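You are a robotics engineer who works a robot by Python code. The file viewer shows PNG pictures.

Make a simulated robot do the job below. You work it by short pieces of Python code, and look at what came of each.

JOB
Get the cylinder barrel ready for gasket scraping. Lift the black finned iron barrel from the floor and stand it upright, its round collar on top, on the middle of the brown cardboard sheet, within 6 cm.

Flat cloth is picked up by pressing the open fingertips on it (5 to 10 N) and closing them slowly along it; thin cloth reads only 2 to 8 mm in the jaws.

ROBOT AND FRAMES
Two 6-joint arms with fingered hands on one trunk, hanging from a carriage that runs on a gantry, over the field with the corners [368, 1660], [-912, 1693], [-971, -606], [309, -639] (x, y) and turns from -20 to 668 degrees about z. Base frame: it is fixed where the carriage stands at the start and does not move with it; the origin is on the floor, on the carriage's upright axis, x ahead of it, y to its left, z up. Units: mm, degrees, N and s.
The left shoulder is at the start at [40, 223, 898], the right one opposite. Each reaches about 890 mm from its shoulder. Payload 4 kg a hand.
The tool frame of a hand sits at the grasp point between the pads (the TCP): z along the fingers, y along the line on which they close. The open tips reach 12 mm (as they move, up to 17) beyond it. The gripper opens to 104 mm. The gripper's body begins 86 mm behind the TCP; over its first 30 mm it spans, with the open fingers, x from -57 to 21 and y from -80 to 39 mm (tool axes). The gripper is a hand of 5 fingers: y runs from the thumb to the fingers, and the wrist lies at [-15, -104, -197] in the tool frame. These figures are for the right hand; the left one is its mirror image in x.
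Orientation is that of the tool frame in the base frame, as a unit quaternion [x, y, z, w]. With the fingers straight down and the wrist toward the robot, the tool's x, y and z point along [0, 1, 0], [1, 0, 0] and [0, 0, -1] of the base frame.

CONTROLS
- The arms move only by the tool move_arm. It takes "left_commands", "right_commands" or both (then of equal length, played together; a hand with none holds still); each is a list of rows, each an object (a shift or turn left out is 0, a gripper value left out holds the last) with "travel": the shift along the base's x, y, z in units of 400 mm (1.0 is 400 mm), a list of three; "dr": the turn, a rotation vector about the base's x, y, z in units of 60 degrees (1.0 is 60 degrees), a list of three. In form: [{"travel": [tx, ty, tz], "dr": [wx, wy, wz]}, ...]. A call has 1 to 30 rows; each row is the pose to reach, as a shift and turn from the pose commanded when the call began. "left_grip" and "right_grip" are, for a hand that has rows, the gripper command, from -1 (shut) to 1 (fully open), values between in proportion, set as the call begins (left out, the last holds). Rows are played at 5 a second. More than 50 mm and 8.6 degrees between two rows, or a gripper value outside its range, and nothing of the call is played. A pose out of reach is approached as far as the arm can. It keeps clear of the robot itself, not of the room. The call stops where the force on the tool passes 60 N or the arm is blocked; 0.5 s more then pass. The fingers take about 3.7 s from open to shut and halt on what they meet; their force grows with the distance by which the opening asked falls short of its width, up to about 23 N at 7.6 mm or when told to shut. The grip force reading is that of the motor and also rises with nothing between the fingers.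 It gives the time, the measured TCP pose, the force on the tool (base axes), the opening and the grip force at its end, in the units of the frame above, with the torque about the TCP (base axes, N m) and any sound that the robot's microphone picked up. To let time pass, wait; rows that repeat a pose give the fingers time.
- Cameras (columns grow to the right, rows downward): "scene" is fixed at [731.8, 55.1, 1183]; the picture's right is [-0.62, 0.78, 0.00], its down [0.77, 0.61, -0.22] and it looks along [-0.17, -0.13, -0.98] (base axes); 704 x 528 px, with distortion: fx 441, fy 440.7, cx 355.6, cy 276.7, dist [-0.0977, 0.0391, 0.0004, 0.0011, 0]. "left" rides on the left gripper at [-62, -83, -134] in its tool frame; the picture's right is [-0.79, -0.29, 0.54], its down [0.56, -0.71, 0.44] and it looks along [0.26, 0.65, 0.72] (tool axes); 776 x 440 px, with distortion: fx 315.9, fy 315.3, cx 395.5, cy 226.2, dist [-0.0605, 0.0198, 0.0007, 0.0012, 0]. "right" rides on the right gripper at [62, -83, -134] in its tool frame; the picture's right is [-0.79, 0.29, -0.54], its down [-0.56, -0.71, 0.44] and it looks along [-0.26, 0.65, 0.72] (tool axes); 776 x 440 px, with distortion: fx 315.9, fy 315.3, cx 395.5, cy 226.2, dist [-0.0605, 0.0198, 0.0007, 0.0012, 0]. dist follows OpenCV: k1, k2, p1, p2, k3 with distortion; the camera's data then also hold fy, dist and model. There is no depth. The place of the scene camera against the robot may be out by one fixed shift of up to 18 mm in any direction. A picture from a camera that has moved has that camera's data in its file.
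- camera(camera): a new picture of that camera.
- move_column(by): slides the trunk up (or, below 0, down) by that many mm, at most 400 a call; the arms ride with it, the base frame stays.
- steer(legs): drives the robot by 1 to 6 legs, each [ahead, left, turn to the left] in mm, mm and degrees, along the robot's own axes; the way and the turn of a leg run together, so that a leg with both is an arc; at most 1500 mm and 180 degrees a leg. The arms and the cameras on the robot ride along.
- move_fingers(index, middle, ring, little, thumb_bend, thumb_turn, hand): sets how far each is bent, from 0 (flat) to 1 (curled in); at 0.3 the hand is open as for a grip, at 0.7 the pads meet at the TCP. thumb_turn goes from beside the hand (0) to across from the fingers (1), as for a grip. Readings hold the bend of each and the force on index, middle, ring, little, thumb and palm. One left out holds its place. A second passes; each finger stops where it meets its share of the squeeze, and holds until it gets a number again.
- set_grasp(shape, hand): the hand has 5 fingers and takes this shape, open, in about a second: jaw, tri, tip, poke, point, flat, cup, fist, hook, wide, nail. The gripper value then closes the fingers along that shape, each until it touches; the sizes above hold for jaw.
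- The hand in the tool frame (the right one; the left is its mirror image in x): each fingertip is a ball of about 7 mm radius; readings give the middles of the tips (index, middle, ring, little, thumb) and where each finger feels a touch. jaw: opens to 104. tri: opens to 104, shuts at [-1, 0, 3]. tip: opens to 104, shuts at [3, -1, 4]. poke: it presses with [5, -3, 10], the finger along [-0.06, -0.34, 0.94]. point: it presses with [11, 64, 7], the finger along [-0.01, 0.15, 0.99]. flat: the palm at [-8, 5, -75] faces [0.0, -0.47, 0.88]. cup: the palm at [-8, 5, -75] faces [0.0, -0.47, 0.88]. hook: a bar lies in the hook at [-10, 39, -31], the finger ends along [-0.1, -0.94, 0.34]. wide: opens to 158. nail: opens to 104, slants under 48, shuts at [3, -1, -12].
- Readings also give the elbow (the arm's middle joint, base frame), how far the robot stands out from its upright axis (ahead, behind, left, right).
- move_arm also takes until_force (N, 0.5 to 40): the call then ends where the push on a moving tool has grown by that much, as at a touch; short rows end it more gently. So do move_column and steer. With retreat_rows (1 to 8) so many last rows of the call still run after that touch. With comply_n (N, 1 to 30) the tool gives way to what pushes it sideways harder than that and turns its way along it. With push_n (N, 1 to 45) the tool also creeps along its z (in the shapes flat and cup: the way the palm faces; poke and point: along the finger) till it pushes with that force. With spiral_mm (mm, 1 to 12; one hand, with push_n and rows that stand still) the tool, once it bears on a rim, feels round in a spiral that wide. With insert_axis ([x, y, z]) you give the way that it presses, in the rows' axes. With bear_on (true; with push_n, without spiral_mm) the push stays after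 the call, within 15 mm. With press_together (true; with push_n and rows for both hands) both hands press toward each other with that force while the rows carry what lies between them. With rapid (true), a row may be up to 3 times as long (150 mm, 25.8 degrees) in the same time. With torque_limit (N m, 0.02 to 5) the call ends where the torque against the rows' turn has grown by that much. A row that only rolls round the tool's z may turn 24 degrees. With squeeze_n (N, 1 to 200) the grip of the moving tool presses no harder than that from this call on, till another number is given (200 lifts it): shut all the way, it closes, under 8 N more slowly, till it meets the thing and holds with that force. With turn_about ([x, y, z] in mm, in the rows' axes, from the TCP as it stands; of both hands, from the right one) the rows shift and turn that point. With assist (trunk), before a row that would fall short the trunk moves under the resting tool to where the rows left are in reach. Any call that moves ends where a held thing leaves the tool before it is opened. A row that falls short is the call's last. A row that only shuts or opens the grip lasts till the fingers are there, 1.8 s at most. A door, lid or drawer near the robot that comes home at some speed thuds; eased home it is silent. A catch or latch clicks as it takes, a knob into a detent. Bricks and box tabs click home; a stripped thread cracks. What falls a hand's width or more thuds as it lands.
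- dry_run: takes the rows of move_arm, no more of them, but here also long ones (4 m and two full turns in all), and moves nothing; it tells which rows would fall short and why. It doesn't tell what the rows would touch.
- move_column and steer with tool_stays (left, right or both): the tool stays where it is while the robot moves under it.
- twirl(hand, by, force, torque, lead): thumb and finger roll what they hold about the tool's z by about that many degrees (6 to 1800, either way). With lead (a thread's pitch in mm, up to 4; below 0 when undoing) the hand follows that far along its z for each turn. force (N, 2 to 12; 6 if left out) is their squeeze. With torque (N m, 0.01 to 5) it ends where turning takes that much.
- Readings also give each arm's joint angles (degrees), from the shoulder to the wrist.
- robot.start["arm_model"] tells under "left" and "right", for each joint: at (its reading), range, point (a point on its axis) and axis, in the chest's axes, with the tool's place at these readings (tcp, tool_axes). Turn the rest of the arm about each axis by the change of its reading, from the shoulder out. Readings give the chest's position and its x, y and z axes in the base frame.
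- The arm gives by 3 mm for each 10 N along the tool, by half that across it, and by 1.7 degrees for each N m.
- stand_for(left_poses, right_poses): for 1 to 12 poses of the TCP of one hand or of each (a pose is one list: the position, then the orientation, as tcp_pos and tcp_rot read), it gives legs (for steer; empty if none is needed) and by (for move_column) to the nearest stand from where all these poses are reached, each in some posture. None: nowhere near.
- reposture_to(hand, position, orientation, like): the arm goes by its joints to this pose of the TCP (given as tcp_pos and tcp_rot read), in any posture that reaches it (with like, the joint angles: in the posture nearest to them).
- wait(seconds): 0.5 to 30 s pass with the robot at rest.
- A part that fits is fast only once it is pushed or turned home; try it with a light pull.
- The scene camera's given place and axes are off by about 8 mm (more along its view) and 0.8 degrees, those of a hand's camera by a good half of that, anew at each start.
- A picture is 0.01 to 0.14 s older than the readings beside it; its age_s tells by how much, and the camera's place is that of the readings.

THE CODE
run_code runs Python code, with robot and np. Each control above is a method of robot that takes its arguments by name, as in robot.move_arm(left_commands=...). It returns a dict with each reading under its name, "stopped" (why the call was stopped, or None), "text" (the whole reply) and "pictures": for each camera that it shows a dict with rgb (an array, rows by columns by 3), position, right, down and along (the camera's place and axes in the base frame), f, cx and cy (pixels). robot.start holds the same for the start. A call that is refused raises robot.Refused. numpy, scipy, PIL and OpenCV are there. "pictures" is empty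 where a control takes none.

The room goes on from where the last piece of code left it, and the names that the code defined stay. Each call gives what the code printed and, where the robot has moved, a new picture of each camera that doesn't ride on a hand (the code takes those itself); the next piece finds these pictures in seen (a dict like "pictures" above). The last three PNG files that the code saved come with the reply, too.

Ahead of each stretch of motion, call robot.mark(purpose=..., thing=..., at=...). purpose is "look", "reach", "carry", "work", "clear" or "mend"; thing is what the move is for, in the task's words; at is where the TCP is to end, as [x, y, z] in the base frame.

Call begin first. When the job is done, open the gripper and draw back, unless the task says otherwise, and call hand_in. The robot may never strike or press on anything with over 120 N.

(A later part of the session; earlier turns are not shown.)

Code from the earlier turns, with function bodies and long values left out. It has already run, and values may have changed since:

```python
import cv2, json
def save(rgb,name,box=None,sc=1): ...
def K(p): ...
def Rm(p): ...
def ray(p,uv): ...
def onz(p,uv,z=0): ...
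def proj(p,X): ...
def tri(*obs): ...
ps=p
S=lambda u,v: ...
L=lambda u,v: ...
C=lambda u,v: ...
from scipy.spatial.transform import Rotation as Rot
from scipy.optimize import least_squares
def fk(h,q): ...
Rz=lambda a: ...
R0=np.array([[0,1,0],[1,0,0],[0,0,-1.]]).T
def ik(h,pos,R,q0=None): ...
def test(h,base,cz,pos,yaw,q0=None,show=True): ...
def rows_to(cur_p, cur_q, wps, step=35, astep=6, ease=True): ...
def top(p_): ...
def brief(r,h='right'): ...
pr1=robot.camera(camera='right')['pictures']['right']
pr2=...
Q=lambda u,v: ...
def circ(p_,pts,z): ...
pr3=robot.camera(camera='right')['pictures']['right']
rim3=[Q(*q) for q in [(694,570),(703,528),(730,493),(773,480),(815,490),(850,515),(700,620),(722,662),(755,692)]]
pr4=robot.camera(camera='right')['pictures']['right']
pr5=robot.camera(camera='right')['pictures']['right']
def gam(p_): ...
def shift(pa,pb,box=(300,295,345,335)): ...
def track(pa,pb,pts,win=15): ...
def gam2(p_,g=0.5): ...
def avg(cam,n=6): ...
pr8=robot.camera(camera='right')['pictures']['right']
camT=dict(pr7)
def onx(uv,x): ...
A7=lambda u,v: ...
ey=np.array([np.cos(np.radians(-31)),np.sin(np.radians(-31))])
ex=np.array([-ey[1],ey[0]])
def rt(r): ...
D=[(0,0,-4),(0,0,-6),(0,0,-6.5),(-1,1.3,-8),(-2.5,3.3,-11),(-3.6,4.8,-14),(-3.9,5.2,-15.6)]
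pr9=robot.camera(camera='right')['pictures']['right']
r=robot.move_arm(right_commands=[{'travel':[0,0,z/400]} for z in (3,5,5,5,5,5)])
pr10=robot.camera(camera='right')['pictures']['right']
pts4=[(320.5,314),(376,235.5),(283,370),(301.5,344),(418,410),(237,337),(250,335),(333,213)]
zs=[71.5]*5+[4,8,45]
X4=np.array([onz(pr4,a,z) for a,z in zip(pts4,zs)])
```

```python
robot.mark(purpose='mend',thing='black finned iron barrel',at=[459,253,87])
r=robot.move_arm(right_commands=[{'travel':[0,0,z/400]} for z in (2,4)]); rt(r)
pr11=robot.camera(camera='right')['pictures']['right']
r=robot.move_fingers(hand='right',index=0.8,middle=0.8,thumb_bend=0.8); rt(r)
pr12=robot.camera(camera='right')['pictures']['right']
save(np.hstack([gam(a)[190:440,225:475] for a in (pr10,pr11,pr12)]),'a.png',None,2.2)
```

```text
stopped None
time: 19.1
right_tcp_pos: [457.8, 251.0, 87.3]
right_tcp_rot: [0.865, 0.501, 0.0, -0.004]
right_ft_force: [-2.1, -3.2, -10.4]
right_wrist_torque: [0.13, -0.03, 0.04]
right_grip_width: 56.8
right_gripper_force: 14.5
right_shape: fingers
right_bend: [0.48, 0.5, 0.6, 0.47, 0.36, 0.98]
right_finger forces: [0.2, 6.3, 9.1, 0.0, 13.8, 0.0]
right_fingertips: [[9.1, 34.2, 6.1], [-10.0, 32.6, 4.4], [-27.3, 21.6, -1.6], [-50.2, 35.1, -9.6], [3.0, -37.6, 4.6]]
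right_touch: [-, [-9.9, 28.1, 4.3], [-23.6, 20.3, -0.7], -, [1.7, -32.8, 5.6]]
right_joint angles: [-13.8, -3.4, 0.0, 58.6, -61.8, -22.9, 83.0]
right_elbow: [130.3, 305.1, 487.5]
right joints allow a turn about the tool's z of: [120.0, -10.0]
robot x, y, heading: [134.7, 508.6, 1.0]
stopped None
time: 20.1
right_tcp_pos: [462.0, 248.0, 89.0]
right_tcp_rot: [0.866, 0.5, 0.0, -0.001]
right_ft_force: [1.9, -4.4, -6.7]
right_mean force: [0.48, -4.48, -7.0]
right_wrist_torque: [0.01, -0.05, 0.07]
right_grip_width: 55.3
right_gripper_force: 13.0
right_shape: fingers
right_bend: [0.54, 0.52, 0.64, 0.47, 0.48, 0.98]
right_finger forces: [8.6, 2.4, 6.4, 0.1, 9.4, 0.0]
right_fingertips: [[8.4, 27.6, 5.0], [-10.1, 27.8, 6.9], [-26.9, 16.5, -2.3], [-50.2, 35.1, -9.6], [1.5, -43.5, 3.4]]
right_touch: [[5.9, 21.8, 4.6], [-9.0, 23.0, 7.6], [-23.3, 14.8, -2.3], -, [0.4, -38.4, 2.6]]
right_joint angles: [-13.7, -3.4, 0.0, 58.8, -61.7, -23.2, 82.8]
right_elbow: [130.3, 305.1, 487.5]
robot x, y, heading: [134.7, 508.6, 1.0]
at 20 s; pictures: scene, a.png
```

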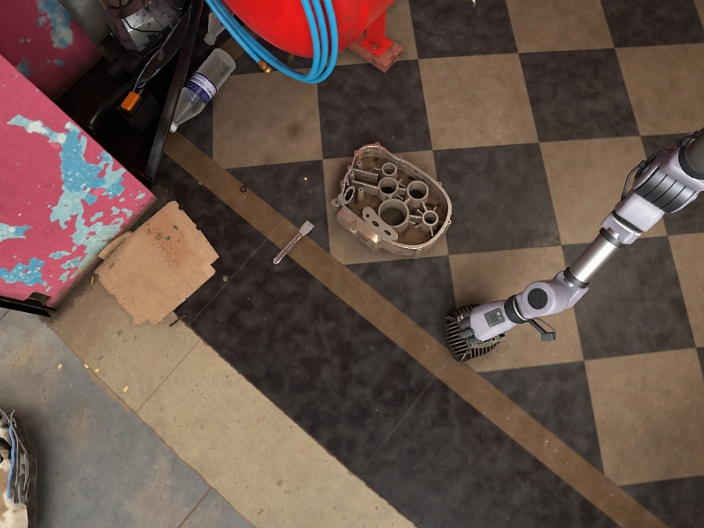

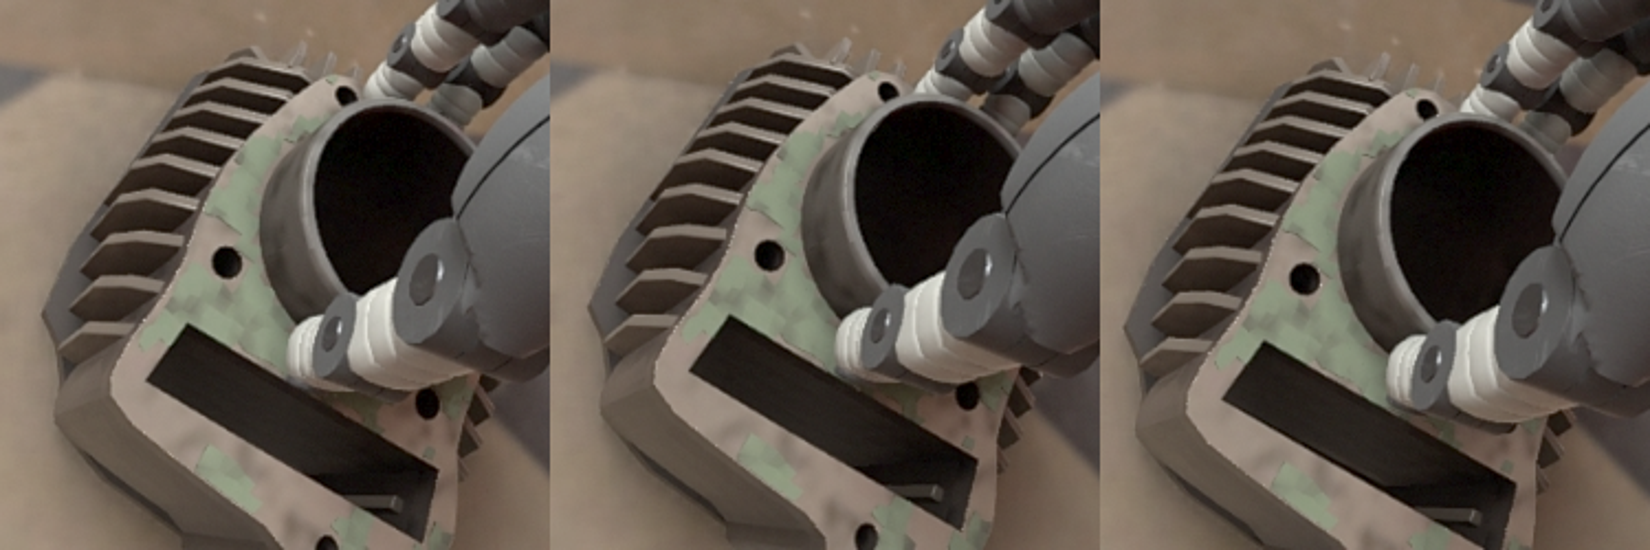

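```python
def barrel_fit(pp,x0=np.zeros(6),use=None):
    cc=np.array([460,246,0.]);T=lambda x:Rot.from_rotvec(x[3:],degrees=True).apply(X4-cc)+cc+x[:3]
    g0=proj(pp,T(x0)).astype(np.float32)
    A=cv2.cvtColor(gam(pr4),cv2.COLOR_RGB2GRAY);B=cv2.cvtColor(gam(pp),cv2.COLOR_RGB2GRAY)
    n,_,_=cv2.calcOpticalFlowPyrLK(A,B,np.array(pts4,np.float32).reshape(-1,1,2),g0.reshape(-1,1,2).copy(),winSize=(19,19),maxLevel=2,flags=cv2.OPTFLOW_USE_INITIAL_FLOW)
    use=use or [0,1,2,3,5,6,7]
    o=least_squares(lambda x:(proj(pp,T(x))-n[:,0])[use].ravel(),x0,loss='soft_l1');return o.x.round(1),np.abs(o.fun).max().round(1)
print(barrel_fit(pr11),barrel_fit(pr12))
B2=lambda u,v:(210+u/5-.5,225+v/5-.5)
outer=[B2(*q) for q in [(530,430),(545,340),(590,275),(660,235),(740,224),(830,248),(900,310),(950,400),(968,480),(545,530),(590,620),(660,690),(740,718)]]
inner=[B2(*q) for q in [(560,430),(575,345),(615,290),(670,258),(740,248),(820,272),(885,330),(930,410),(947,490),(575,525),(615,605),(680,668),(750,692)]]
base_=[B2(*q) for q in [(470,480),(480,410),(510,350),(485,570),(530,655),(600,722),(680,755)]]
print('base',circ(pr2,base_,71.5))
for z in (89,91,93,95): print(z,circ(pr2,outer,z),circ(pr2,inner,z))
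c2=circ(pr2,outer,92)[0]
for nm,q in dict(tunL=(168,810),tun1=(205,865),tun2=(330,955),tun3=(465,1068),sC=(235,788),sD=(320,676),sA=(810,958)).items():
    w=onz(pr2,B2(*q),71.5)[:2]-c2;print(nm,round(w@ex,1),round(w@ey,1))
for nm,q in dict(b1=(70,637),b2=(125,505),b3=(385,135)).items():
    w=onz(pr2,B2(*q),5)[:2]-c2;print(nm,round(w@ex,1),round(w@ey,1))
cs_=onz(ps,S(455,370),92)[:2]
for q in [(135,310),(150,400),(190,520),(240,600),(285,622),(165,245),(240,195),(330,165),(420,150),(480,160)]:
    w=onz(ps,S(*q),3)[:2]-cs_;print('base',round(w@ex,1),round(w@ey,1))
def Rpose(yaw,pitch): return Rz(yaw)@Rot.from_euler('y',-pitch,degrees=True).as_matrix()@R0
print(Rpose(0,17).round(2))
def test2(base,cz,pos,R,q0=None):
    B=np.array([base[0],base[1],cz]);Rb=Rz(base[2])
    q,e=ik('right',Rb.T@(np.array(pos)-B),Rb.T@R,q0 if q0 is not None else r['right_joint angles']);pts=fk('right',q)[2]@Rb.T+B
    print(base,np.round(pos),'err',round(e,1),'q',q.round(),'el',pts[3].round(),'wr',pts[5].round())
for pit,z in ((17,130),(17,66),(27,80),(27,200),(17,200),(-20,120)): test2((135,509,1),829,(425,277,z),Rpose(-42,pit))
for base in [(310,-280,28),(310,-330,35)]:
  for yaw in (-20,-35):
    for pit,z in ((17,68),(27,68),(27,200),(-20,120)): print(yaw,pit,end=' ');test2(base,829,np.array([845,-571,z])-40*Rz(yaw)[:,0],Rpose(yaw,pit))
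```

```text
(array([-0.2,  0.2, -0.9,  0. , -0.2, -0.2]), np.float64(0.6)) (array([-1.1,  0.9, -1.8,  0.1, -0. , -0.4]), np.float64(0.1))
base (array([462.1, 240.8]), np.float64(68.1))
89 (array([462.3, 243. ]), np.float64(62.2)) (array([462.1, 243.1]), np.float64(55.1))
91 (array([461.9, 244.1]), np.float64(61.6)) (array([461.7, 244.2]), np.float64(54.5))
93 (array([461.5, 245.2]), np.float64(60.9)) (array([461.2, 245.3]), np.float64(53.9))
95 (array([461. , 246.3]), np.float64(60.2)) (array([460.8, 246.4]), np.float64(53.3))
tunL 38.5 -60.2
tun1 32.2 -63.2
tun2 15.8 -65.5
tun3 -3.2 -69.5
sC 33.5 -55.6
sD 31.4 -41.9
sA -38.8 -44.2
b1 54.5 -39.0
b2 58.6 -20.1
b3 58.2 54.5
base -56.2 66.7
base -26.5 73.6
base 15.1 76.6
base 45.3 71.2
base 57.3 60.0
base -72.8 48.6
base -79.5 18.0
base -78.0 -14.9
base -71.8 -45.9
base -61.3 -63.9
[[ 0.    0.96  0.29]
 [ 1.    0.    0.  ]
 [ 0.    0.29 -0.96]]
(135, 509, 1) [425 277 130] err 0.0 q [ -22.   -8.    0.   62. -104.  -38.  127.] el [ 76. 335. 503.] wr [298. 371. 288.]
(135, 509, 1) [425 277  66] err 0.0 q [ -11.   -5.    0.   37. -117.  -42.  148.] el [140. 318. 487.] wr [298. 371. 224.]
(135, 509, 1) [425 277  80] err 0.0 q [  -9.   -6.    0.   29. -128.  -54.  158.] el [155. 321. 486.] wr [279. 388. 208.]
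(135, 509, 1) [425 277 200] err 0.0 q [ -30.  -11.    0.   75. -113.  -42.  128.] el [ 38. 350. 520.] wr [279. 388. 328.]
(135, 509, 1) [425 277 200] err 0.0 q [-30. -13.   0.  82. -93. -36. 107.] el [ 35. 361. 524.] wr [298. 371. 358.]
(135, 509, 1) [425 277 120] err 0.0 q [-15.  -7.   0.  78. -23. -52.  53.] el [120. 330. 491.] wr [392. 287. 341.]
-20 17 (310, -280, 28) [ 807. -557.   68.] err 0.0 q [  -4.   17.    0.   26. -116.  -28.  166.] el [ 505. -541.  498.] wr [ 654. -517.  226.]
-20 27 (310, -280, 28) [ 807. -557.   68.] err 13.7 q [  -2.   15.    0.   21. -124.  -41.  172.] el [ 508. -527.  495.] wr [ 630. -504.  210.]
-20 27 (310, -280, 28) [ 807. -557.  200.] err 0.0 q [-25.  17.   0.  70. -83. -37. 129.] el [ 401. -598.  517.] wr [ 631. -509.  328.]
-20 -20 (310, -280, 28) [ 807. -557.  120.] err 0.0 q [ -7.  21.   0.  65.  10. -47.  46.] el [ 502. -570.  507.] wr [ 773. -561.  341.]
-35 17 (310, -280, 28) [ 812. -548.   68.] err 0.0 q [  2.  11.   0.  22. -95. -36. 153.] el [ 518. -498.  493.] wr [ 675. -470.  226.]
-35 27 (310, -280, 28) [ 812. -548.   68.] err 8.5 q [  10.   10.    0.    2. -113.  -49.  172.] el [ 557. -472.  501.] wr [ 652. -456.  205.]
-35 27 (310, -280, 28) [ 812. -548.  200.] err 0.0 q [-18.  10.   0.  69. -74. -50. 121.] el [ 411. -549.  498.] wr [ 654. -455.  328.]
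-35 -20 (310, -280, 28) [ 812. -548.  120.] err 0.0 q [ -5.  19.   0.  63.   5. -51.  63.] el [ 506. -557.  503.] wr [ 779. -543.  341.]
-20 17 (310, -330, 35) [ 807. -557.   68.] err 0.0 q [  -8.   14.    0.   31. -103.  -32.  157.] el [ 505. -566.  494.] wr [ 654. -517.  226.]
-20 27 (310, -330, 35) [ 807. -557.   68.] err 4.1 q [  -2.   12.    0.   17. -118.  -46.  172.] el [ 526. -541.  492.] wr [ 631. -508.  200.]
-20 27 (310, -330, 35) [ 807. -557.  200.] err 0.0 q [-27.  14.   0.  73. -80. -43. 127.] el [ 416. -629.  518.] wr [ 631. -509.  328.]
-20 -20 (310, -330, 35) [ 807. -557.  120.] err 0.0 q [-12.  21.   0.  70.   7. -48.  57.] el [ 509. -613.  509.] wr [ 773. -561.  341.]
-35 17 (310, -330, 35) [ 812. -548.   68.] err 0.0 q [ -2.   9.   0.  27. -86. -41. 148.] el [ 517. -524.  488.] wr [ 675. -470.  226.]
-35 27 (310, -330, 35) [ 812. -548.   68.] err 3.6 q [   9.    8.    0.    2. -106.  -53.  171.] el [ 566. -483.  497.] wr [ 653. -456.  200.]
-35 27 (310, -330, 35) [ 812. -548.  200.] err 0.0 q [-20.   8.   0.  71. -72. -56. 121.] el [ 426. -580.  499.] wr [ 654. -455.  328.]
-35 -20 (310, -330, 35) [ 812. -548.  120.] err 0.0 q [-10.  19.   0.  69.   3. -53.  73.] el [ 513. -599.  504.] wr [ 779. -543.  341.]
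at 20 s; pictures: none, as the robot has not moved
```

```python
cB=np.array([455,250.5,0]);yawG=-41;pitG=13;u=Rz(yawG)[:,0];R2=Rpose(yawG,pitG);tx=R2[:,0]
def P(rad,z): return cB+rad*u+1.0*tx+np.array([0,0,z])
cur=np.array(r['right_tcp_pos']);Rc=Rot.from_quat(r['right_tcp_rot']).as_matrix()
chk=rows_to(cur,r['right_tcp_rot'],[(cur+[0,0,24],Rc),(P(-44,113),R2),(P(-36.4,71),R2),(P(-36.4,190),R2)],step=15,astep=4,ease=False)
d=robot.dry_run(right_commands=chk)['text'];print(len(chk),d)
if d.startswith('every row'):
    robot.mark(purpose='mend',thing='black finned iron barrel',at=P(-44,113).round().tolist())
    rows=[{'travel':[0,0,-1.5/400]}]*2+rows_to(cur,r['right_tcp_rot'],[(cur+[0,0,22],Rc),(P(-44,111),R2)],step=16,astep=5)
    r=robot.move_arm(right_commands=rows,right_grip=0.7);rt(r)
    if r['stopped'] is None:
        r=robot.set_grasp(shape='tri',hand='right');rt(r)
    pr13=robot.camera(camera='right')['pictures']['right'];save(gam(pr13),'a.png',None,2)
print(P(-44,113))
```

```text
17 right hand would fall short: row 15, 16, 17 (row 15: the arm would meet the robot's body; short by 6.0 mm and 0.0 degrees; another posture of the arm reaches the last pose; with assist the robot looks for a place from which the rows are in reach)
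right fingertips at the last pose, as now bent (base frame): [[453.0, 268.0, 193.0], [442.0, 253.0, 191.0], [421.0, 249.0, 197.0], [418.0, 221.0, 209.0], [396.0, 308.0, 179.0]]
[422.4488375  280.12130686 113.        ]
at 20 s; pictures: scene
```

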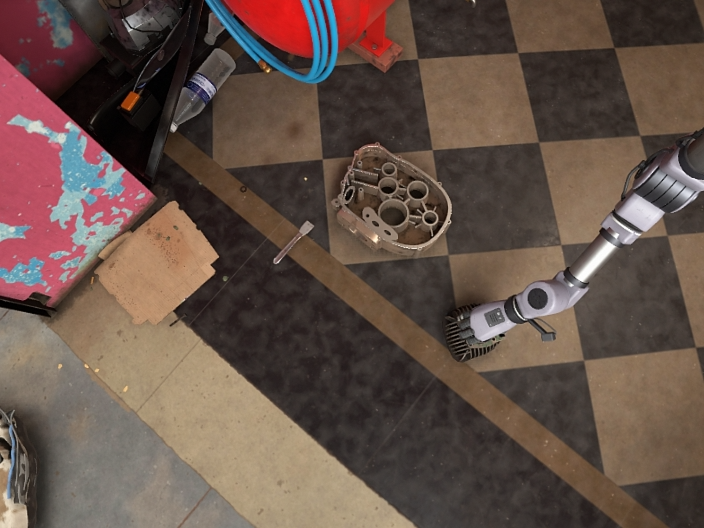

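```python
robot.mark(purpose='mend',thing='black finned iron barrel',at=P(-44,113).round().tolist())
rows=[{'travel':[0,0,-1.5/400]}]*2+rows_to(cur,r['right_tcp_rot'],[(cur+[0,0,22],Rc),(P(-44,111),R2)],step=16,astep=5)
r=robot.move_arm(right_commands=rows,right_grip=0.7);rt(r)
if r['stopped'] is None and r['right_tcp_pos'][2]>106:
    r=robot.set_grasp(shape='tri',hand='right');rt(r)
pr13=robot.camera(camera='right')['pictures']['right'];save(gam(pr13),'a.png',None,2)
```

```text
stopped None
time: 23.2
right_tcp_pos: [420.1, 285.0, 112.4]
right_tcp_rot: [0.905, 0.411, 0.048, 0.101]
right_ft_force: [0.5, 0.0, 0.3]
right_wrist_torque: [-0.05, 0.01, -0.01]
right_grip_width: 88.3
right_gripper_force: 0.1
right_shape: jaw
right_bend: [0.36, 0.36, 0.36, 0.38, 0.36, 0.98]
right_finger forces: [0.0, 0.1, 0.1, 0.0, 0.0, 0.0]
right_fingertips: [[9.9, 50.5, 4.7], [-9.4, 51.1, 3.5], [-29.9, 52.5, 0.1], [-52.6, 49.1, -16.5], [0.4, -52.3, 3.1]]
right_joint angles: [-21.2, -8.3, 0.0, 59.6, -101.2, -35.1, 125.2]
right_elbow: [80.5, 333.1, 499.3]
right joints allow a turn about the tool's z of: [10.0, -40.0]
robot x, y, heading: [134.7, 508.6, 1.0]
stopped None
time: 24.1
right_tcp_pos: [420.1, 285.2, 112.4]
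right_tcp_rot: [0.905, 0.41, 0.048, 0.101]
right_ft_force: [-0.1, 0.0, 0.0]
right_wrist_torque: [0.01, 0.01, 0.0]
right_grip_width: 98.7
right_gripper_force: 0.1
right_shape: tri
right_bend: [0.3, 0.3, 0.93, 0.92, 0.34, 0.98]
right_finger forces: [0.0, 0.0, 0.1, 0.0, 0.0, 0.0]
right_fingertips: [[10.9, 57.7, 3.5], [-10.1, 57.9, 3.6], [-25.4, -7.3, -51.8], [-41.2, -10.0, -56.3], [0.0, -58.3, 1.9]]
right_joint angles: [-21.2, -8.3, 0.0, 59.6, -101.2, -35.1, 125.2]
right_elbow: [80.5, 333.1, 499.3]
robot x, y, heading: [134.7, 508.6, 1.0]
at 24 s; pictures: scene, a.png
```

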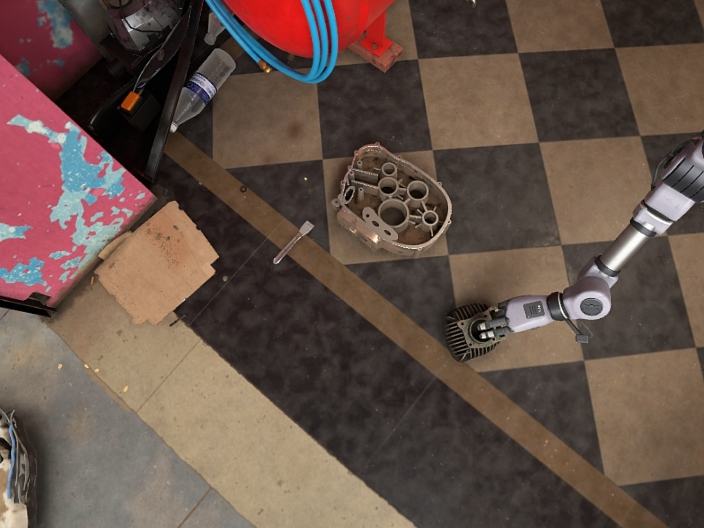

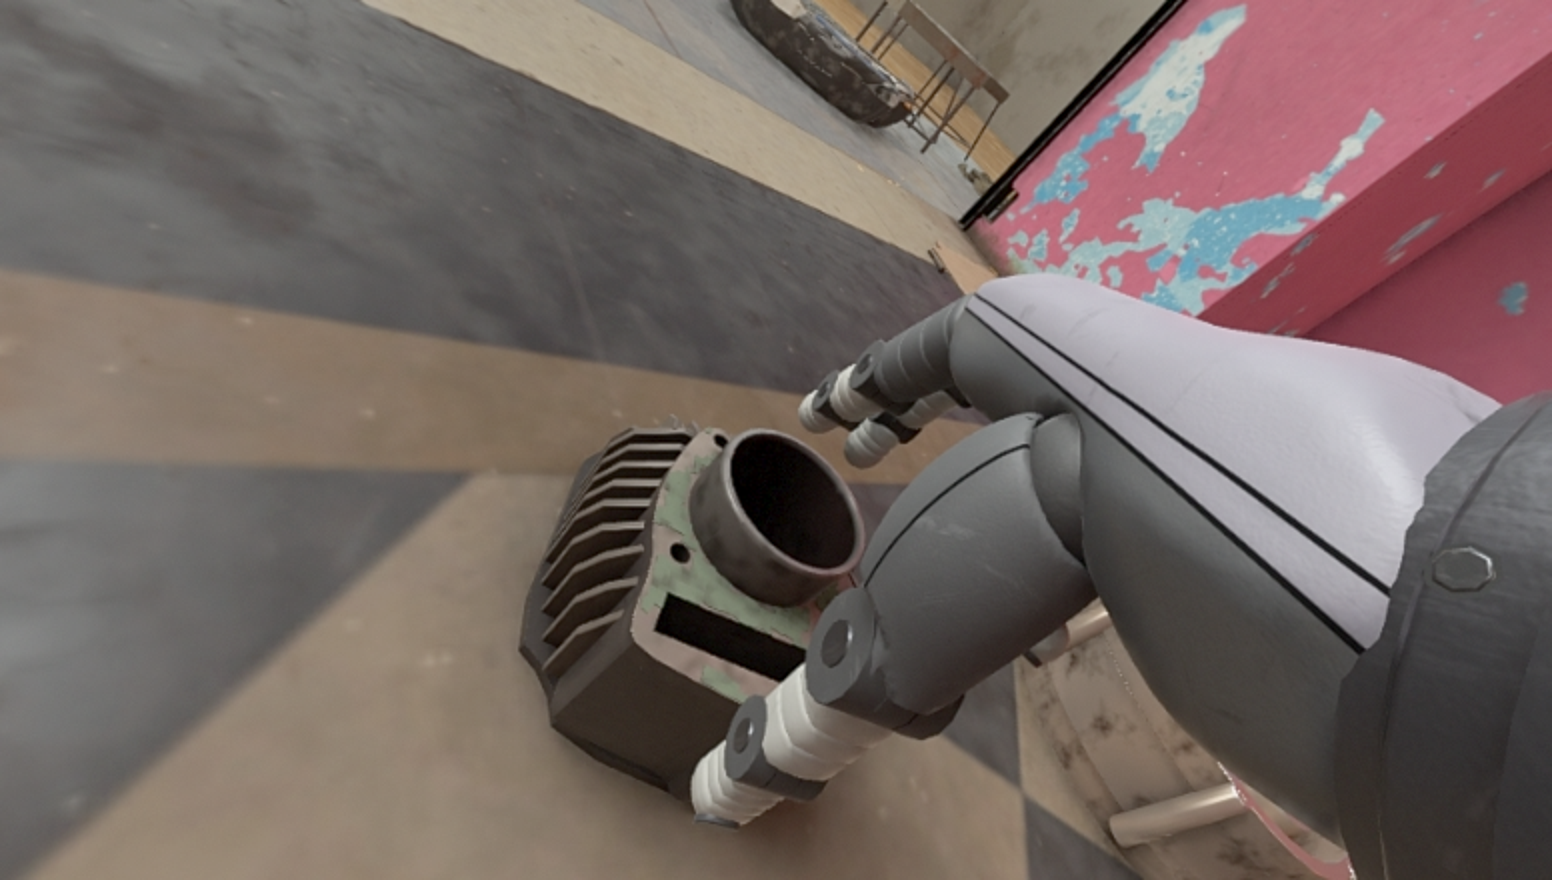

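```python
rim13=[Q(*q) for q in [(719,465),(728,441),(760,428),(795,437),(830,466),(857,505),(866,540),(855,566),(825,574),(790,563),(755,535),(728,497)]]
Rt=Rot.from_quat(r['right_tcp_rot']).as_matrix()
for z in (90,92,94): print(z,circ(pr13,rim13,z))
# fit camera offset (tool frame) + collar from all views, with the touch estimate as a prior
Rtool=lambda p_:Rm(p_)@np.stack([camT['right'],camT['down'],camT['along']],1).T
def corr(p_,x):
    q=dict(p_);Rr=Rtool(p_);q['position']=p_['position']+Rr@x[:3];D=Rot.from_rotvec(Rr@x[3:6],degrees=True)
    for k in ('right','down','along'): q[k]=D.apply(p_[k])
    return q
def res(x):
    o=[]
    for pp,rm in ((pr2,outer),(pr3,rim3),(pr13,rim13)):
        c=corr(pp,x);o+=[(np.linalg.norm(onz(c,q,x[8])[:2]-x[6:8])-x[9])/1.5 for q in rm]
    for pp,q in ((pr2,(462,509)),(pr3,(478,459)),(pr13,(472,474))): o+=list((onz(corr(pp,x),Q(*q),0)[:2]-x[10:12])/2)
    o+=list((onz(corr(pr1,x),(262/8-.5,380+72/8-.5),0)[:2]-x[10:12])/4)
    for pp,q in ((pr2,(580,671)),(pr3,(629,634)),(pr13,(680,552))): o+=list((onz(corr(pp,x),Q(*q),71.5)[:2]-x[12:14])/1.2)
    return np.r_[o,x[:3]/4,x[3:6]/.5,(x[6:8]-cB[:2])/1.0]
o=least_squares(res,np.r_[np.zeros(6),455,250,93,31,530,313,450,287]);print(o.x.round(1),np.abs(o.fun).max().round(1));xc=o.x[:6]
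c13=corr(pr13,xc)
for q in [(632,640),(660,661),(700,683),(738,703)]:
    w=onz(c13,Q(*q),71.5)-cB;print('wall',round(w@tx,1),round(w@u,1))
print(circ(c13,rim13,o.x[8]))
w=np.array(r['right_tcp_pos'])-cB;print('tcp',w@tx,w@u)
```

```text
90 (array([461.2, 240.4]), np.float64(62.8))
92 (array([460. , 242.8]), np.float64(61.9))
94 (array([458.7, 245.2]), np.float64(61.0))
[ 1.800e+00 -8.500e+00 -3.100e+00  1.000e-01  4.000e-01  1.000e-01
  4.557e+02  2.503e+02  9.180e+01  3.110e+01  5.289e+02  3.200e+02
  4.491e+02  2.908e+02] 2.1
wall 29.4 -68.2
wall 19.7 -69.7
wall 6.3 -69.7
wall -6.8 -69.5
(array([455.4, 250.3]), np.float64(62.0))
tcp 3.291962321961494 -49.10461265574532
at 24 s; pictures: none, as the robot has not moved
```

```python
cmd=np.array([420.4,285.8,112.8])
tgt=P(-37.3,71.5)
robot.mark(purpose='mend',thing='black finned iron barrel',at=tgt.round().tolist())
def lin(dv,n,dr=(0,0,0)):
    out=[]
    for k in range(1,n+1):
        a=k/n;a=a*a*(3-2*a);out.append({'travel':(np.array(dv)*a/400).tolist(),'dr':(np.array(dr)*a/60).tolist()})
    return out
r=robot.move_arm(right_commands=lin(tgt-cmd,7),right_grip=0.48,until_force=8);rt(r)
if r['stopped'] is None and max(r['right_finger forces'])<3:
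    cmd=tgt.copy()
    r=robot.move_arm(right_commands=[{'travel':[0,0,0]}]*9,right_grip=-1);rt(r)
pr14=robot.camera(camera='right')['pictures']['right'];save(gam(pr14),'a.png',(200,130,620,440),3)
```

```text
stopped None
time: 26.6
right_tcp_pos: [428.2, 274.9, 71.3]
right_tcp_rot: [0.905, 0.41, 0.048, 0.101]
right_ft_force: [0.0, -0.3, 0.1]
right_wrist_torque: [0.02, 0.03, 0.01]
right_grip_width: 78.3
right_gripper_force: 0.1
right_shape: tri
right_bend: [0.4, 0.4, 0.95, 0.96, 0.4, 0.99]
right_finger forces: [0.0, 0.0, 0.0, 0.0, 0.0, 0.1]
right_fingertips: [[10.0, 45.8, 4.2], [-10.3, 45.2, 4.2], [-25.9, -6.5, -54.8], [-42.6, -9.7, -62.3], [0.3, -46.2, 2.5]]
right_joint angles: [-13.8, -5.2, 0.0, 44.2, -109.5, -36.1, 139.0]
right_elbow: [124.6, 317.8, 491.8]
right joints allow a turn about the tool's z of: [30.0, -40.0]
robot x, y, heading: [134.7, 508.6, 1.0]
stopped None
time: 30.9
right_tcp_pos: [429.4, 274.7, 71.1]
right_tcp_rot: [0.905, 0.412, 0.047, 0.1]
right_ft_force: [0.6, 0.0, -0.3]
right_mean force: [0.42, -0.14, 0.0]
right_wrist_torque: [0.1, 0.09, 0.02]
right_grip_width: 29.4
right_gripper_force: 15.8
right_shape: tri
right_bend: [0.66, 0.65, 1.0, 1.0, 0.51, 1.0]
right_finger forces: [8.2, 7.8, 0.1, 0.0, 14.9, 0.0]
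right_fingertips: [[7.5, 11.5, 3.7], [-9.7, 13.8, 4.1], [-27.4, -5.7, -65.1], [-42.9, -8.4, -70.0], [-0.5, -39.6, 3.1]]
right_touch: [[7.9, 9.1, 2.1], [-12.3, 10.3, 2.6], -, -, [-0.3, -34.8, 3.6]]
right_joint angles: [-13.8, -5.2, 0.0, 44.2, -109.2, -35.9, 138.7]
right_elbow: [124.6, 317.8, 491.8]
right joints allow a turn about the tool's z of: [30.0, -40.0]
robot x, y, heading: [134.7, 508.6, 1.0]
at 31 s; pictures: scene, a.png
```

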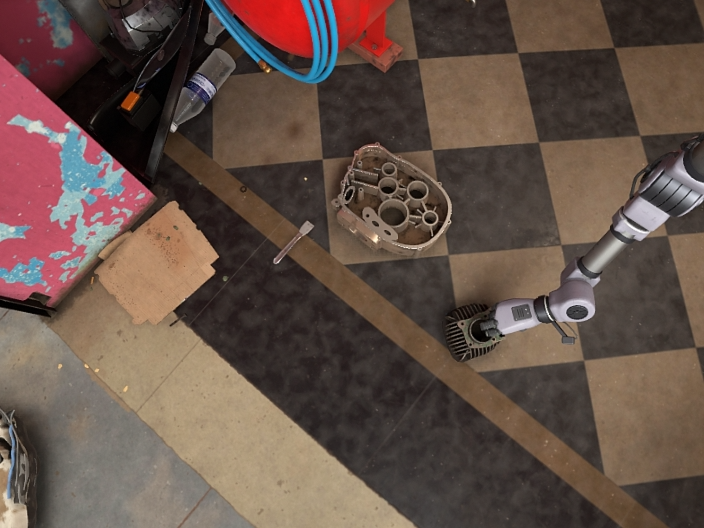

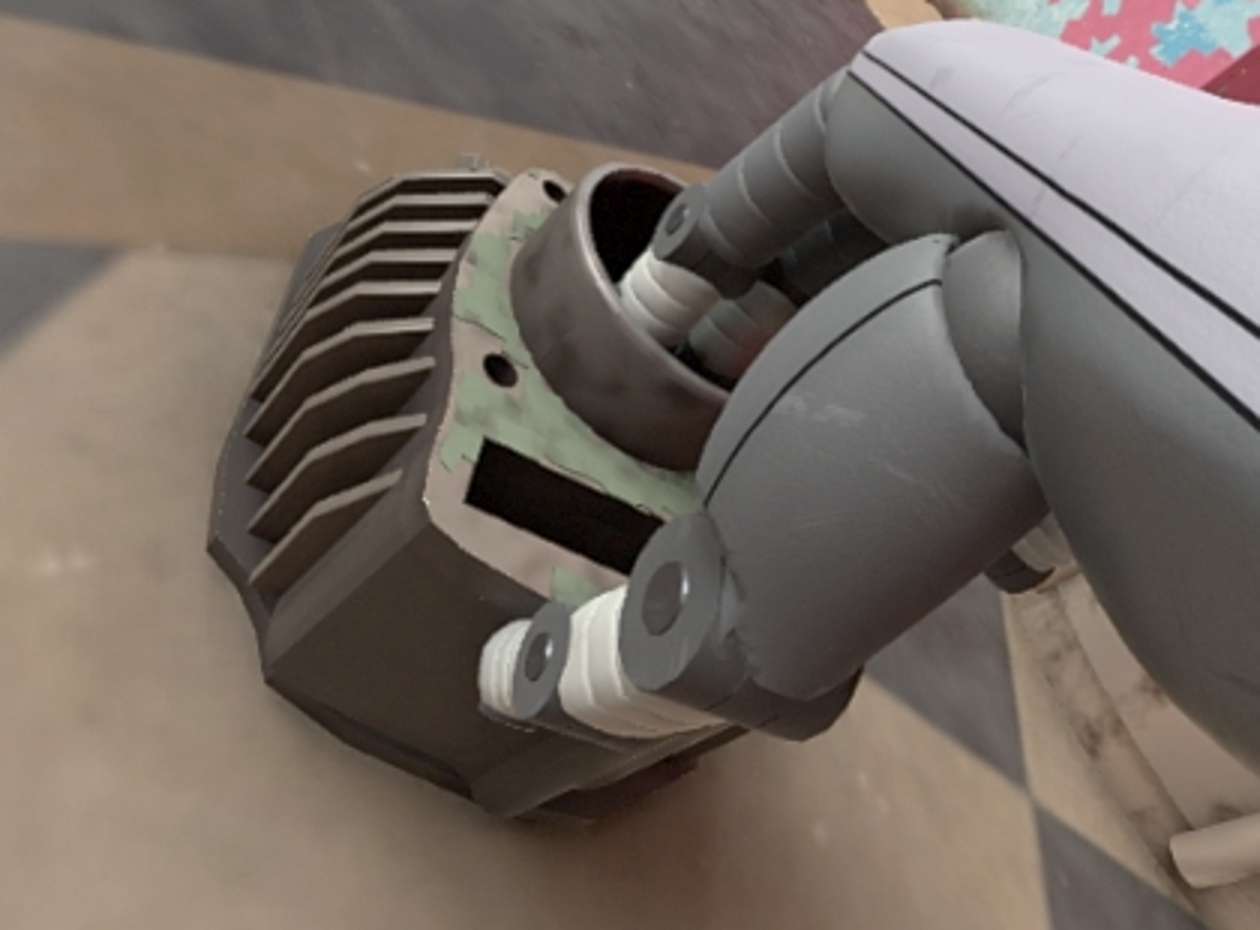

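```python
dv=7*u+np.array([0,0,19]);robot.mark(purpose='carry',thing='black finned iron barrel',at=(cmd+dv).round().tolist())
r=robot.move_arm(right_commands=lin(dv,6));rt(r)
if r['stopped'] is None: cmd=cmd+dv
pr15=robot.camera(camera='right')['pictures']['right']
save(np.hstack([gam(a)[150:440,230:520] for a in (pr14,pr15)]),'a.png',None,2.8)
E=lambda a,b:(200+a/3-.5,130+b/3-.5)
pts14=[E(500,370),E(554,190),E(463,500),E(485,437),E(208,545),E(265,680),E(252,583),E(247,484),E(402,178),E(470,790)]
z14=[71.5]*4+[2,1,6,6,45,2]
c14=corr(pr14,xc);X14=np.array([onz(c14,a,z) for a,z in zip(pts14,z14)])
def bfit(pp,ref=None):
    # barrel pose change since pr14, world frame
    n=track(pr14,pp,pts14,19);c=corr(pp,xc)
    o=least_squares(lambda x:(proj(c14,Rot.from_rotvec(x[3:],degrees=True).apply(X14-cB)+cB+x[:3])-n).ravel(),np.zeros(6),loss='soft_l1')
    D=Rm(c)@np.linalg.inv(Rm(c14));Rb=D@Rot.from_rotvec(o.x[3:],degrees=True).as_matrix();foot=c['position']+D@(cB+o.x[:3]-c14['position'])
    ax=Rb[:,2];print('in-hand',o.x.round(1),'res',np.abs(o.fun).round(1).max(),'foot',foot.round(1),'axis',ax.round(3),'tilt',np.degrees(np.arccos(min(1,ax[2]/np.linalg.norm(ax)))).round(1))
    return foot,Rb
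def inb(r,foot,Rb):
    Rt=Rot.from_quat(r['right_tcp_rot']).as_matrix()
    for nm,t,tc in zip('imrlt',r['right_fingertips'],r.get('right_touch') or [None]*5):
        if nm in 'imt':
            f=lambda t:(lambda w:np.array([w@tx,w@u,w[2]]).round(1))(Rb.T@(Rt@np.array(t)+r['right_tcp_pos']-foot))
            print(nm,f(t),None if tc is None else f(tc))
foot,Rb=bfit(pr15);inb(r,foot,Rb)
```

```text
stopped None
time: 32.4
right_tcp_pos: [431.8, 271.9, 85.2]
right_tcp_rot: [0.905, 0.412, 0.047, 0.099]
right_ft_force: [-0.7, 1.6, -18.0]
right_wrist_torque: [0.06, 0.07, 0.06]
right_grip_width: 27.6
right_gripper_force: 22.8
right_shape: tri
right_bend: [0.66, 0.65, 1.0, 1.0, 0.51, 1.0]
right_finger forces: [12.3, 11.1, 0.0, 0.1, 21.3, 0.0]
right_fingertips: [[7.5, 11.5, 3.7], [-9.4, 12.0, 4.7], [-26.9, -3.9, -64.1], [-43.2, -6.5, -70.5], [-1.6, -40.7, 2.5]]
right_touch: [[7.3, 8.4, 2.8], [-11.5, 9.3, 4.2], -, -, [-0.8, -36.2, 4.5]]
right_joint angles: [-15.9, -5.4, 0.0, 50.1, -104.4, -34.7, 132.5]
right_elbow: [117.2, 321.0, 492.6]
right joints allow a turn about the tool's z of: [30.0, -40.0]
robot x, y, heading: [134.7, 508.6, 1.0]
in-hand [-4.2  4.  -9.6  2.   2.3  0.2] res 6.9 foot [453.2 251.1   5.5] axis [ 0.042 -0.034  0.998] tilt 3.1
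i [  9.1 -22.   77.6] [  8.9 -25.2  77.6]
m [ -7.8 -21.3  76.7] [ -9.9 -24.   76.4]
t [  0.1 -72.6  64.6] [  0.9 -67.7  63.9]
at 32 s; pictures: scene, a.png
```

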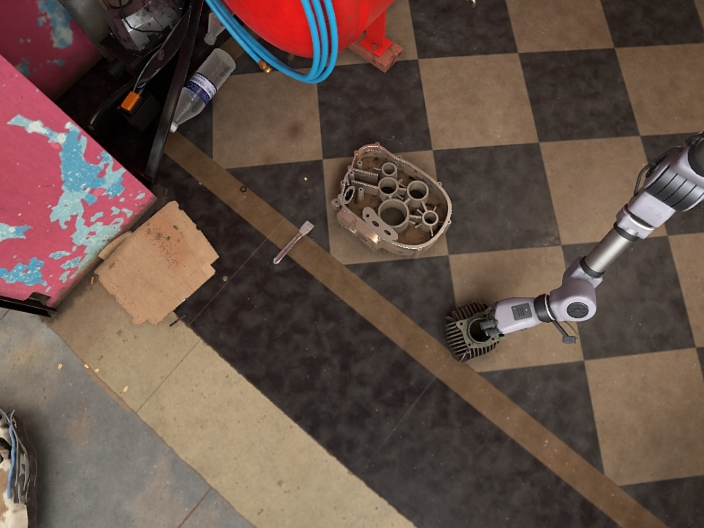

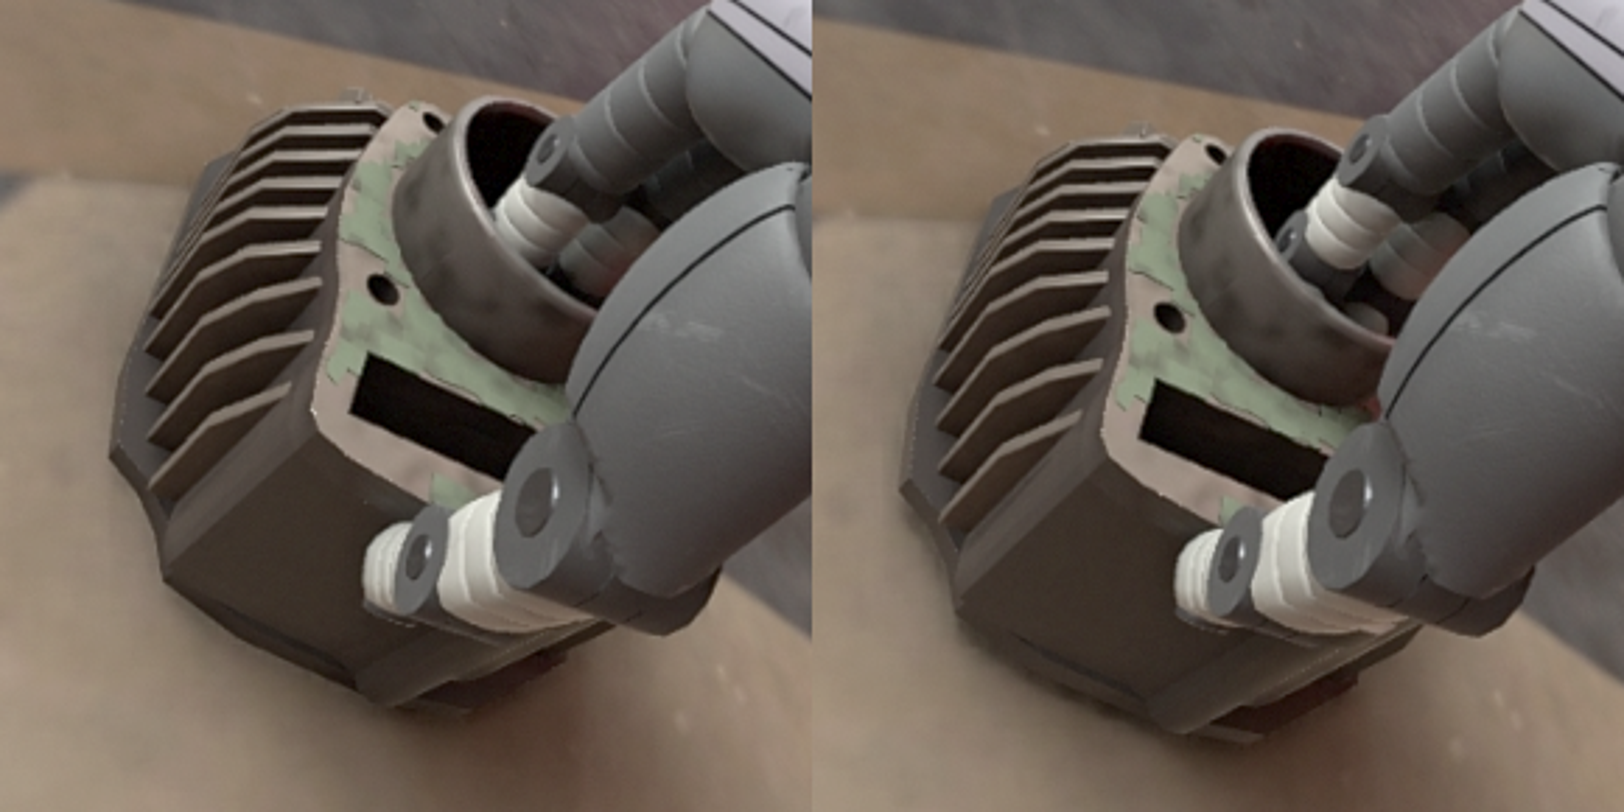

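```python
tt=np.array([0,-40,3.])
def pose_th(rad,z,pit):
    R=Rpose(yawG,pit);return P(rad,z)-R@tt,R
cmdR=R2.copy()
def go(wps,n=None,**kw):
    global cmd,cmdR,r
    rows=[{'travel':((np.array(p_)-cmd)/400).tolist(),'dr':(Rot.from_matrix(R_@cmdR.T).as_rotvec(degrees=True)/60).tolist()} for p_,R_ in wps]
    d=robot.dry_run(right_commands=rows)['text']
    if not d.startswith('every row'): print(d);return False
    r=robot.move_arm(right_commands=rows,**kw);rt(r)
    if r['stopped'] is None: cmd,cmdR=np.array(wps[-1][0]),wps[-1][1];return True
    return False
def seq(a,b,n):
    a=np.array(a,float);b=np.array(b,float)
    return [a+(b-a)*((k/n)**2*(3-2*k/n)) for k in range(1,n+1)]
robot.mark(purpose='mend',thing='black finned iron barrel',at=pose_th(-74,55,6)[0].round().tolist())
go([pose_th(*v) for v in seq((-68.6,78.6,13),(-74,50,6),8)])
pr16=robot.camera(camera='right')['pictures']['right']
save(np.hstack([gam(a)[150:440,230:520] for a in (pr14,pr16)]),'a.png',None,2.8)
inb(r,cB,np.eye(3))
```

```text
stopped None
time: 34.4
right_tcp_pos: [432.9, 272.9, 64.5]
right_tcp_rot: [0.91, 0.412, 0.02, 0.046]
right_ft_force: [-5.1, 2.2, 26.1]
right_wrist_torque: [0.11, 0.39, -0.02]
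right_grip_width: 30.0
right_gripper_force: 23.3
right_shape: tri
right_bend: [0.7, 0.7, 1.0, 1.0, 0.53, 1.0]
right_finger forces: [10.7, 10.4, 7.6, 0.1, 25.0, 0.0]
right_fingertips: [[5.9, 8.8, 3.0], [-9.4, 9.6, 1.1], [-26.9, -3.9, -64.1], [-43.2, -6.5, -70.5], [-2.2, -41.8, 3.4]]
right_touch: [[7.9, 4.7, 3.2], [-12.4, 5.3, 1.1], [-28.1, 17.7, -28.5], -, [-1.9, -37.9, 3.1]]
right_joint angles: [-12.7, -5.2, 0.0, 46.2, -95.1, -30.9, 125.2]
right_elbow: [131.6, 316.1, 488.2]
right joints allow a turn about the tool's z of: [40.0, -30.0]
robot x, y, heading: [134.7, 508.6, 1.0]
i [  8.3 -22.3  62.4] [ 10.3 -26.3  61.8]
m [ -7.  -21.8  64.4] [-10.  -26.1  64. ]
t [  0.4 -72.6  56.9] [  0.7 -68.8  57.6]
at 34 s; pictures: scene, a.png
```

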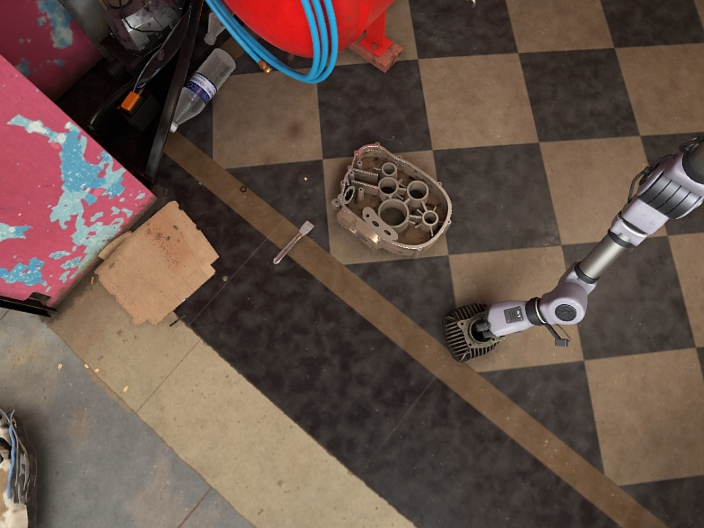

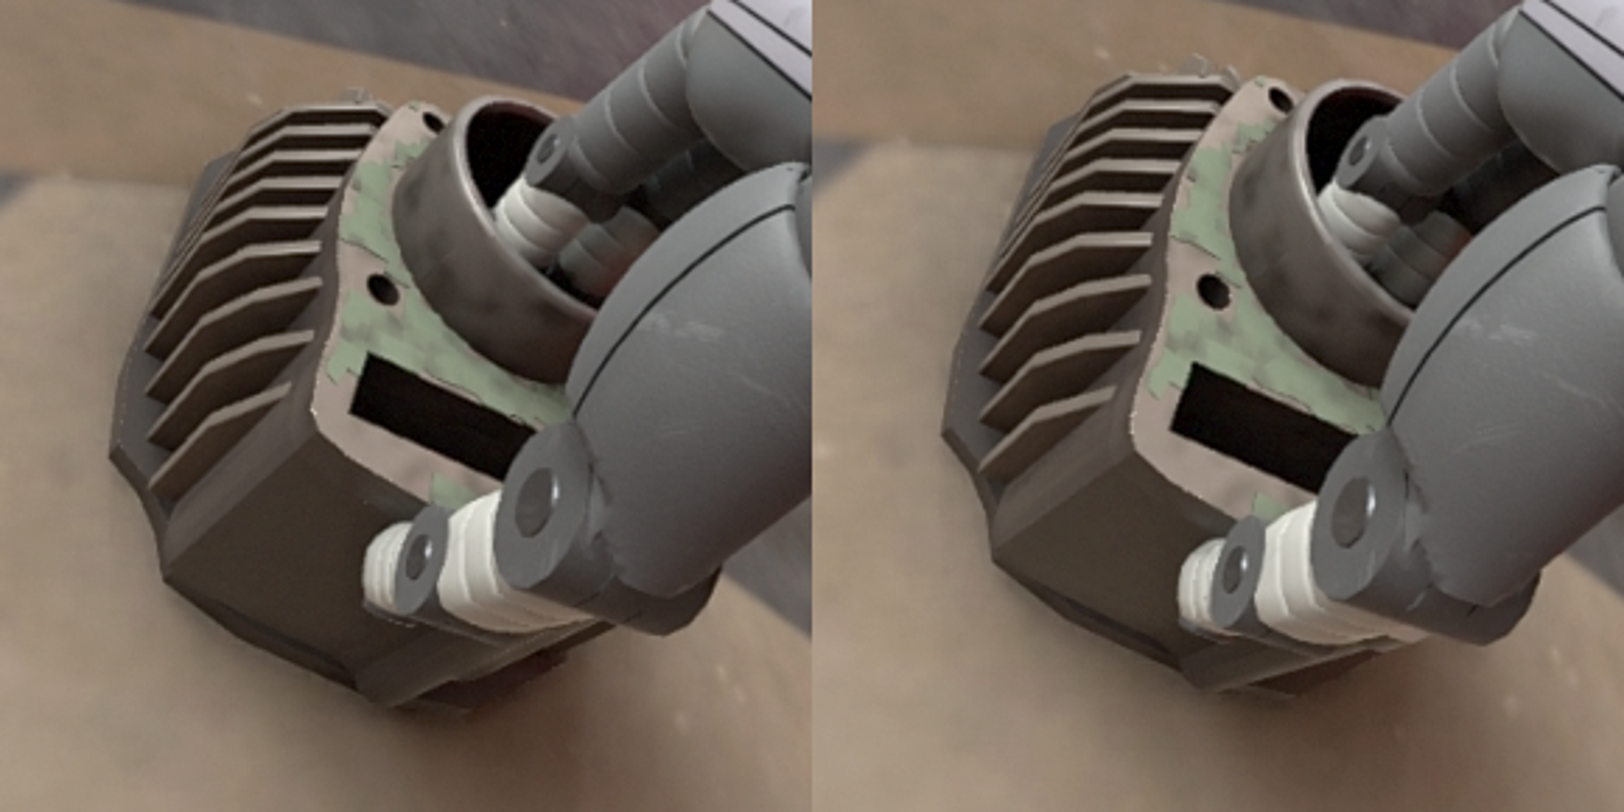

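```python
robot.mark(purpose='carry',thing='black finned iron barrel',at=pose_th(-74,59,19)[0].round().tolist())
go([pose_th(*v) for v in [(-74,54,6.3),(-74,57,7.5),(-74,59,10),(-74,60,13),(-74,60.5,16),(-74,61,18.2),(-74,61.5,19)]])
pr17=robot.camera(camera='right')['pictures']['right']
save(np.hstack([gam(a)[150:440,230:520] for a in (pr14,pr17)]),'a.png',None,2.8)
foot,Rb=bfit(pr17);inb(r,foot,Rb)
```

```text
stopped None
time: 36.2
right_tcp_pos: [428.7, 275.1, 73.1]
right_tcp_rot: [0.9, 0.409, 0.063, 0.139]
right_ft_force: [2.1, 0.5, -12.1]
right_wrist_torque: [0.43, 0.33, 0.05]
right_grip_width: 27.7
right_gripper_force: 23.3
right_shape: tri
right_bend: [0.65, 0.65, 1.0, 1.0, 0.54, 1.0]
right_finger forces: [13.8, 14.3, 0.0, 0.1, 22.7, 0.0]
right_fingertips: [[7.1, 13.5, 4.1], [-10.3, 11.9, 5.2], [-26.9, -3.9, -64.1], [-43.2, -6.5, -70.5], [-1.8, -39.9, 2.7]]
right_touch: [[7.7, 8.2, 2.6], [-12.4, 9.1, 3.7], -, -, [-1.5, -35.5, 4.8]]
right_joint angles: [-12.5, -5.0, 0.0, 39.9, -117.4, -41.0, 146.9]
right_elbow: [132.7, 316.3, 488.9]
right joints allow a turn about the tool's z of: [30.0, -40.0]
robot x, y, heading: [134.7, 508.6, 1.0]
in-hand [-5.3  3.6 -2.9  3.   3.5 -0.3] res 0.7 foot [453.9 251.3   0.8] axis [-0.004  0.004  1.   ] tilt 0.3
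i [  8.4 -20.2  72.6] [  9.  -25.7  72.4]
m [ -9.  -21.4  71. ] [-11.1 -24.5  71.6]
t [ -0.6 -71.6  58.1] [ -0.3 -66.8  57.4]
at 36 s; pictures: scene, a.png
```

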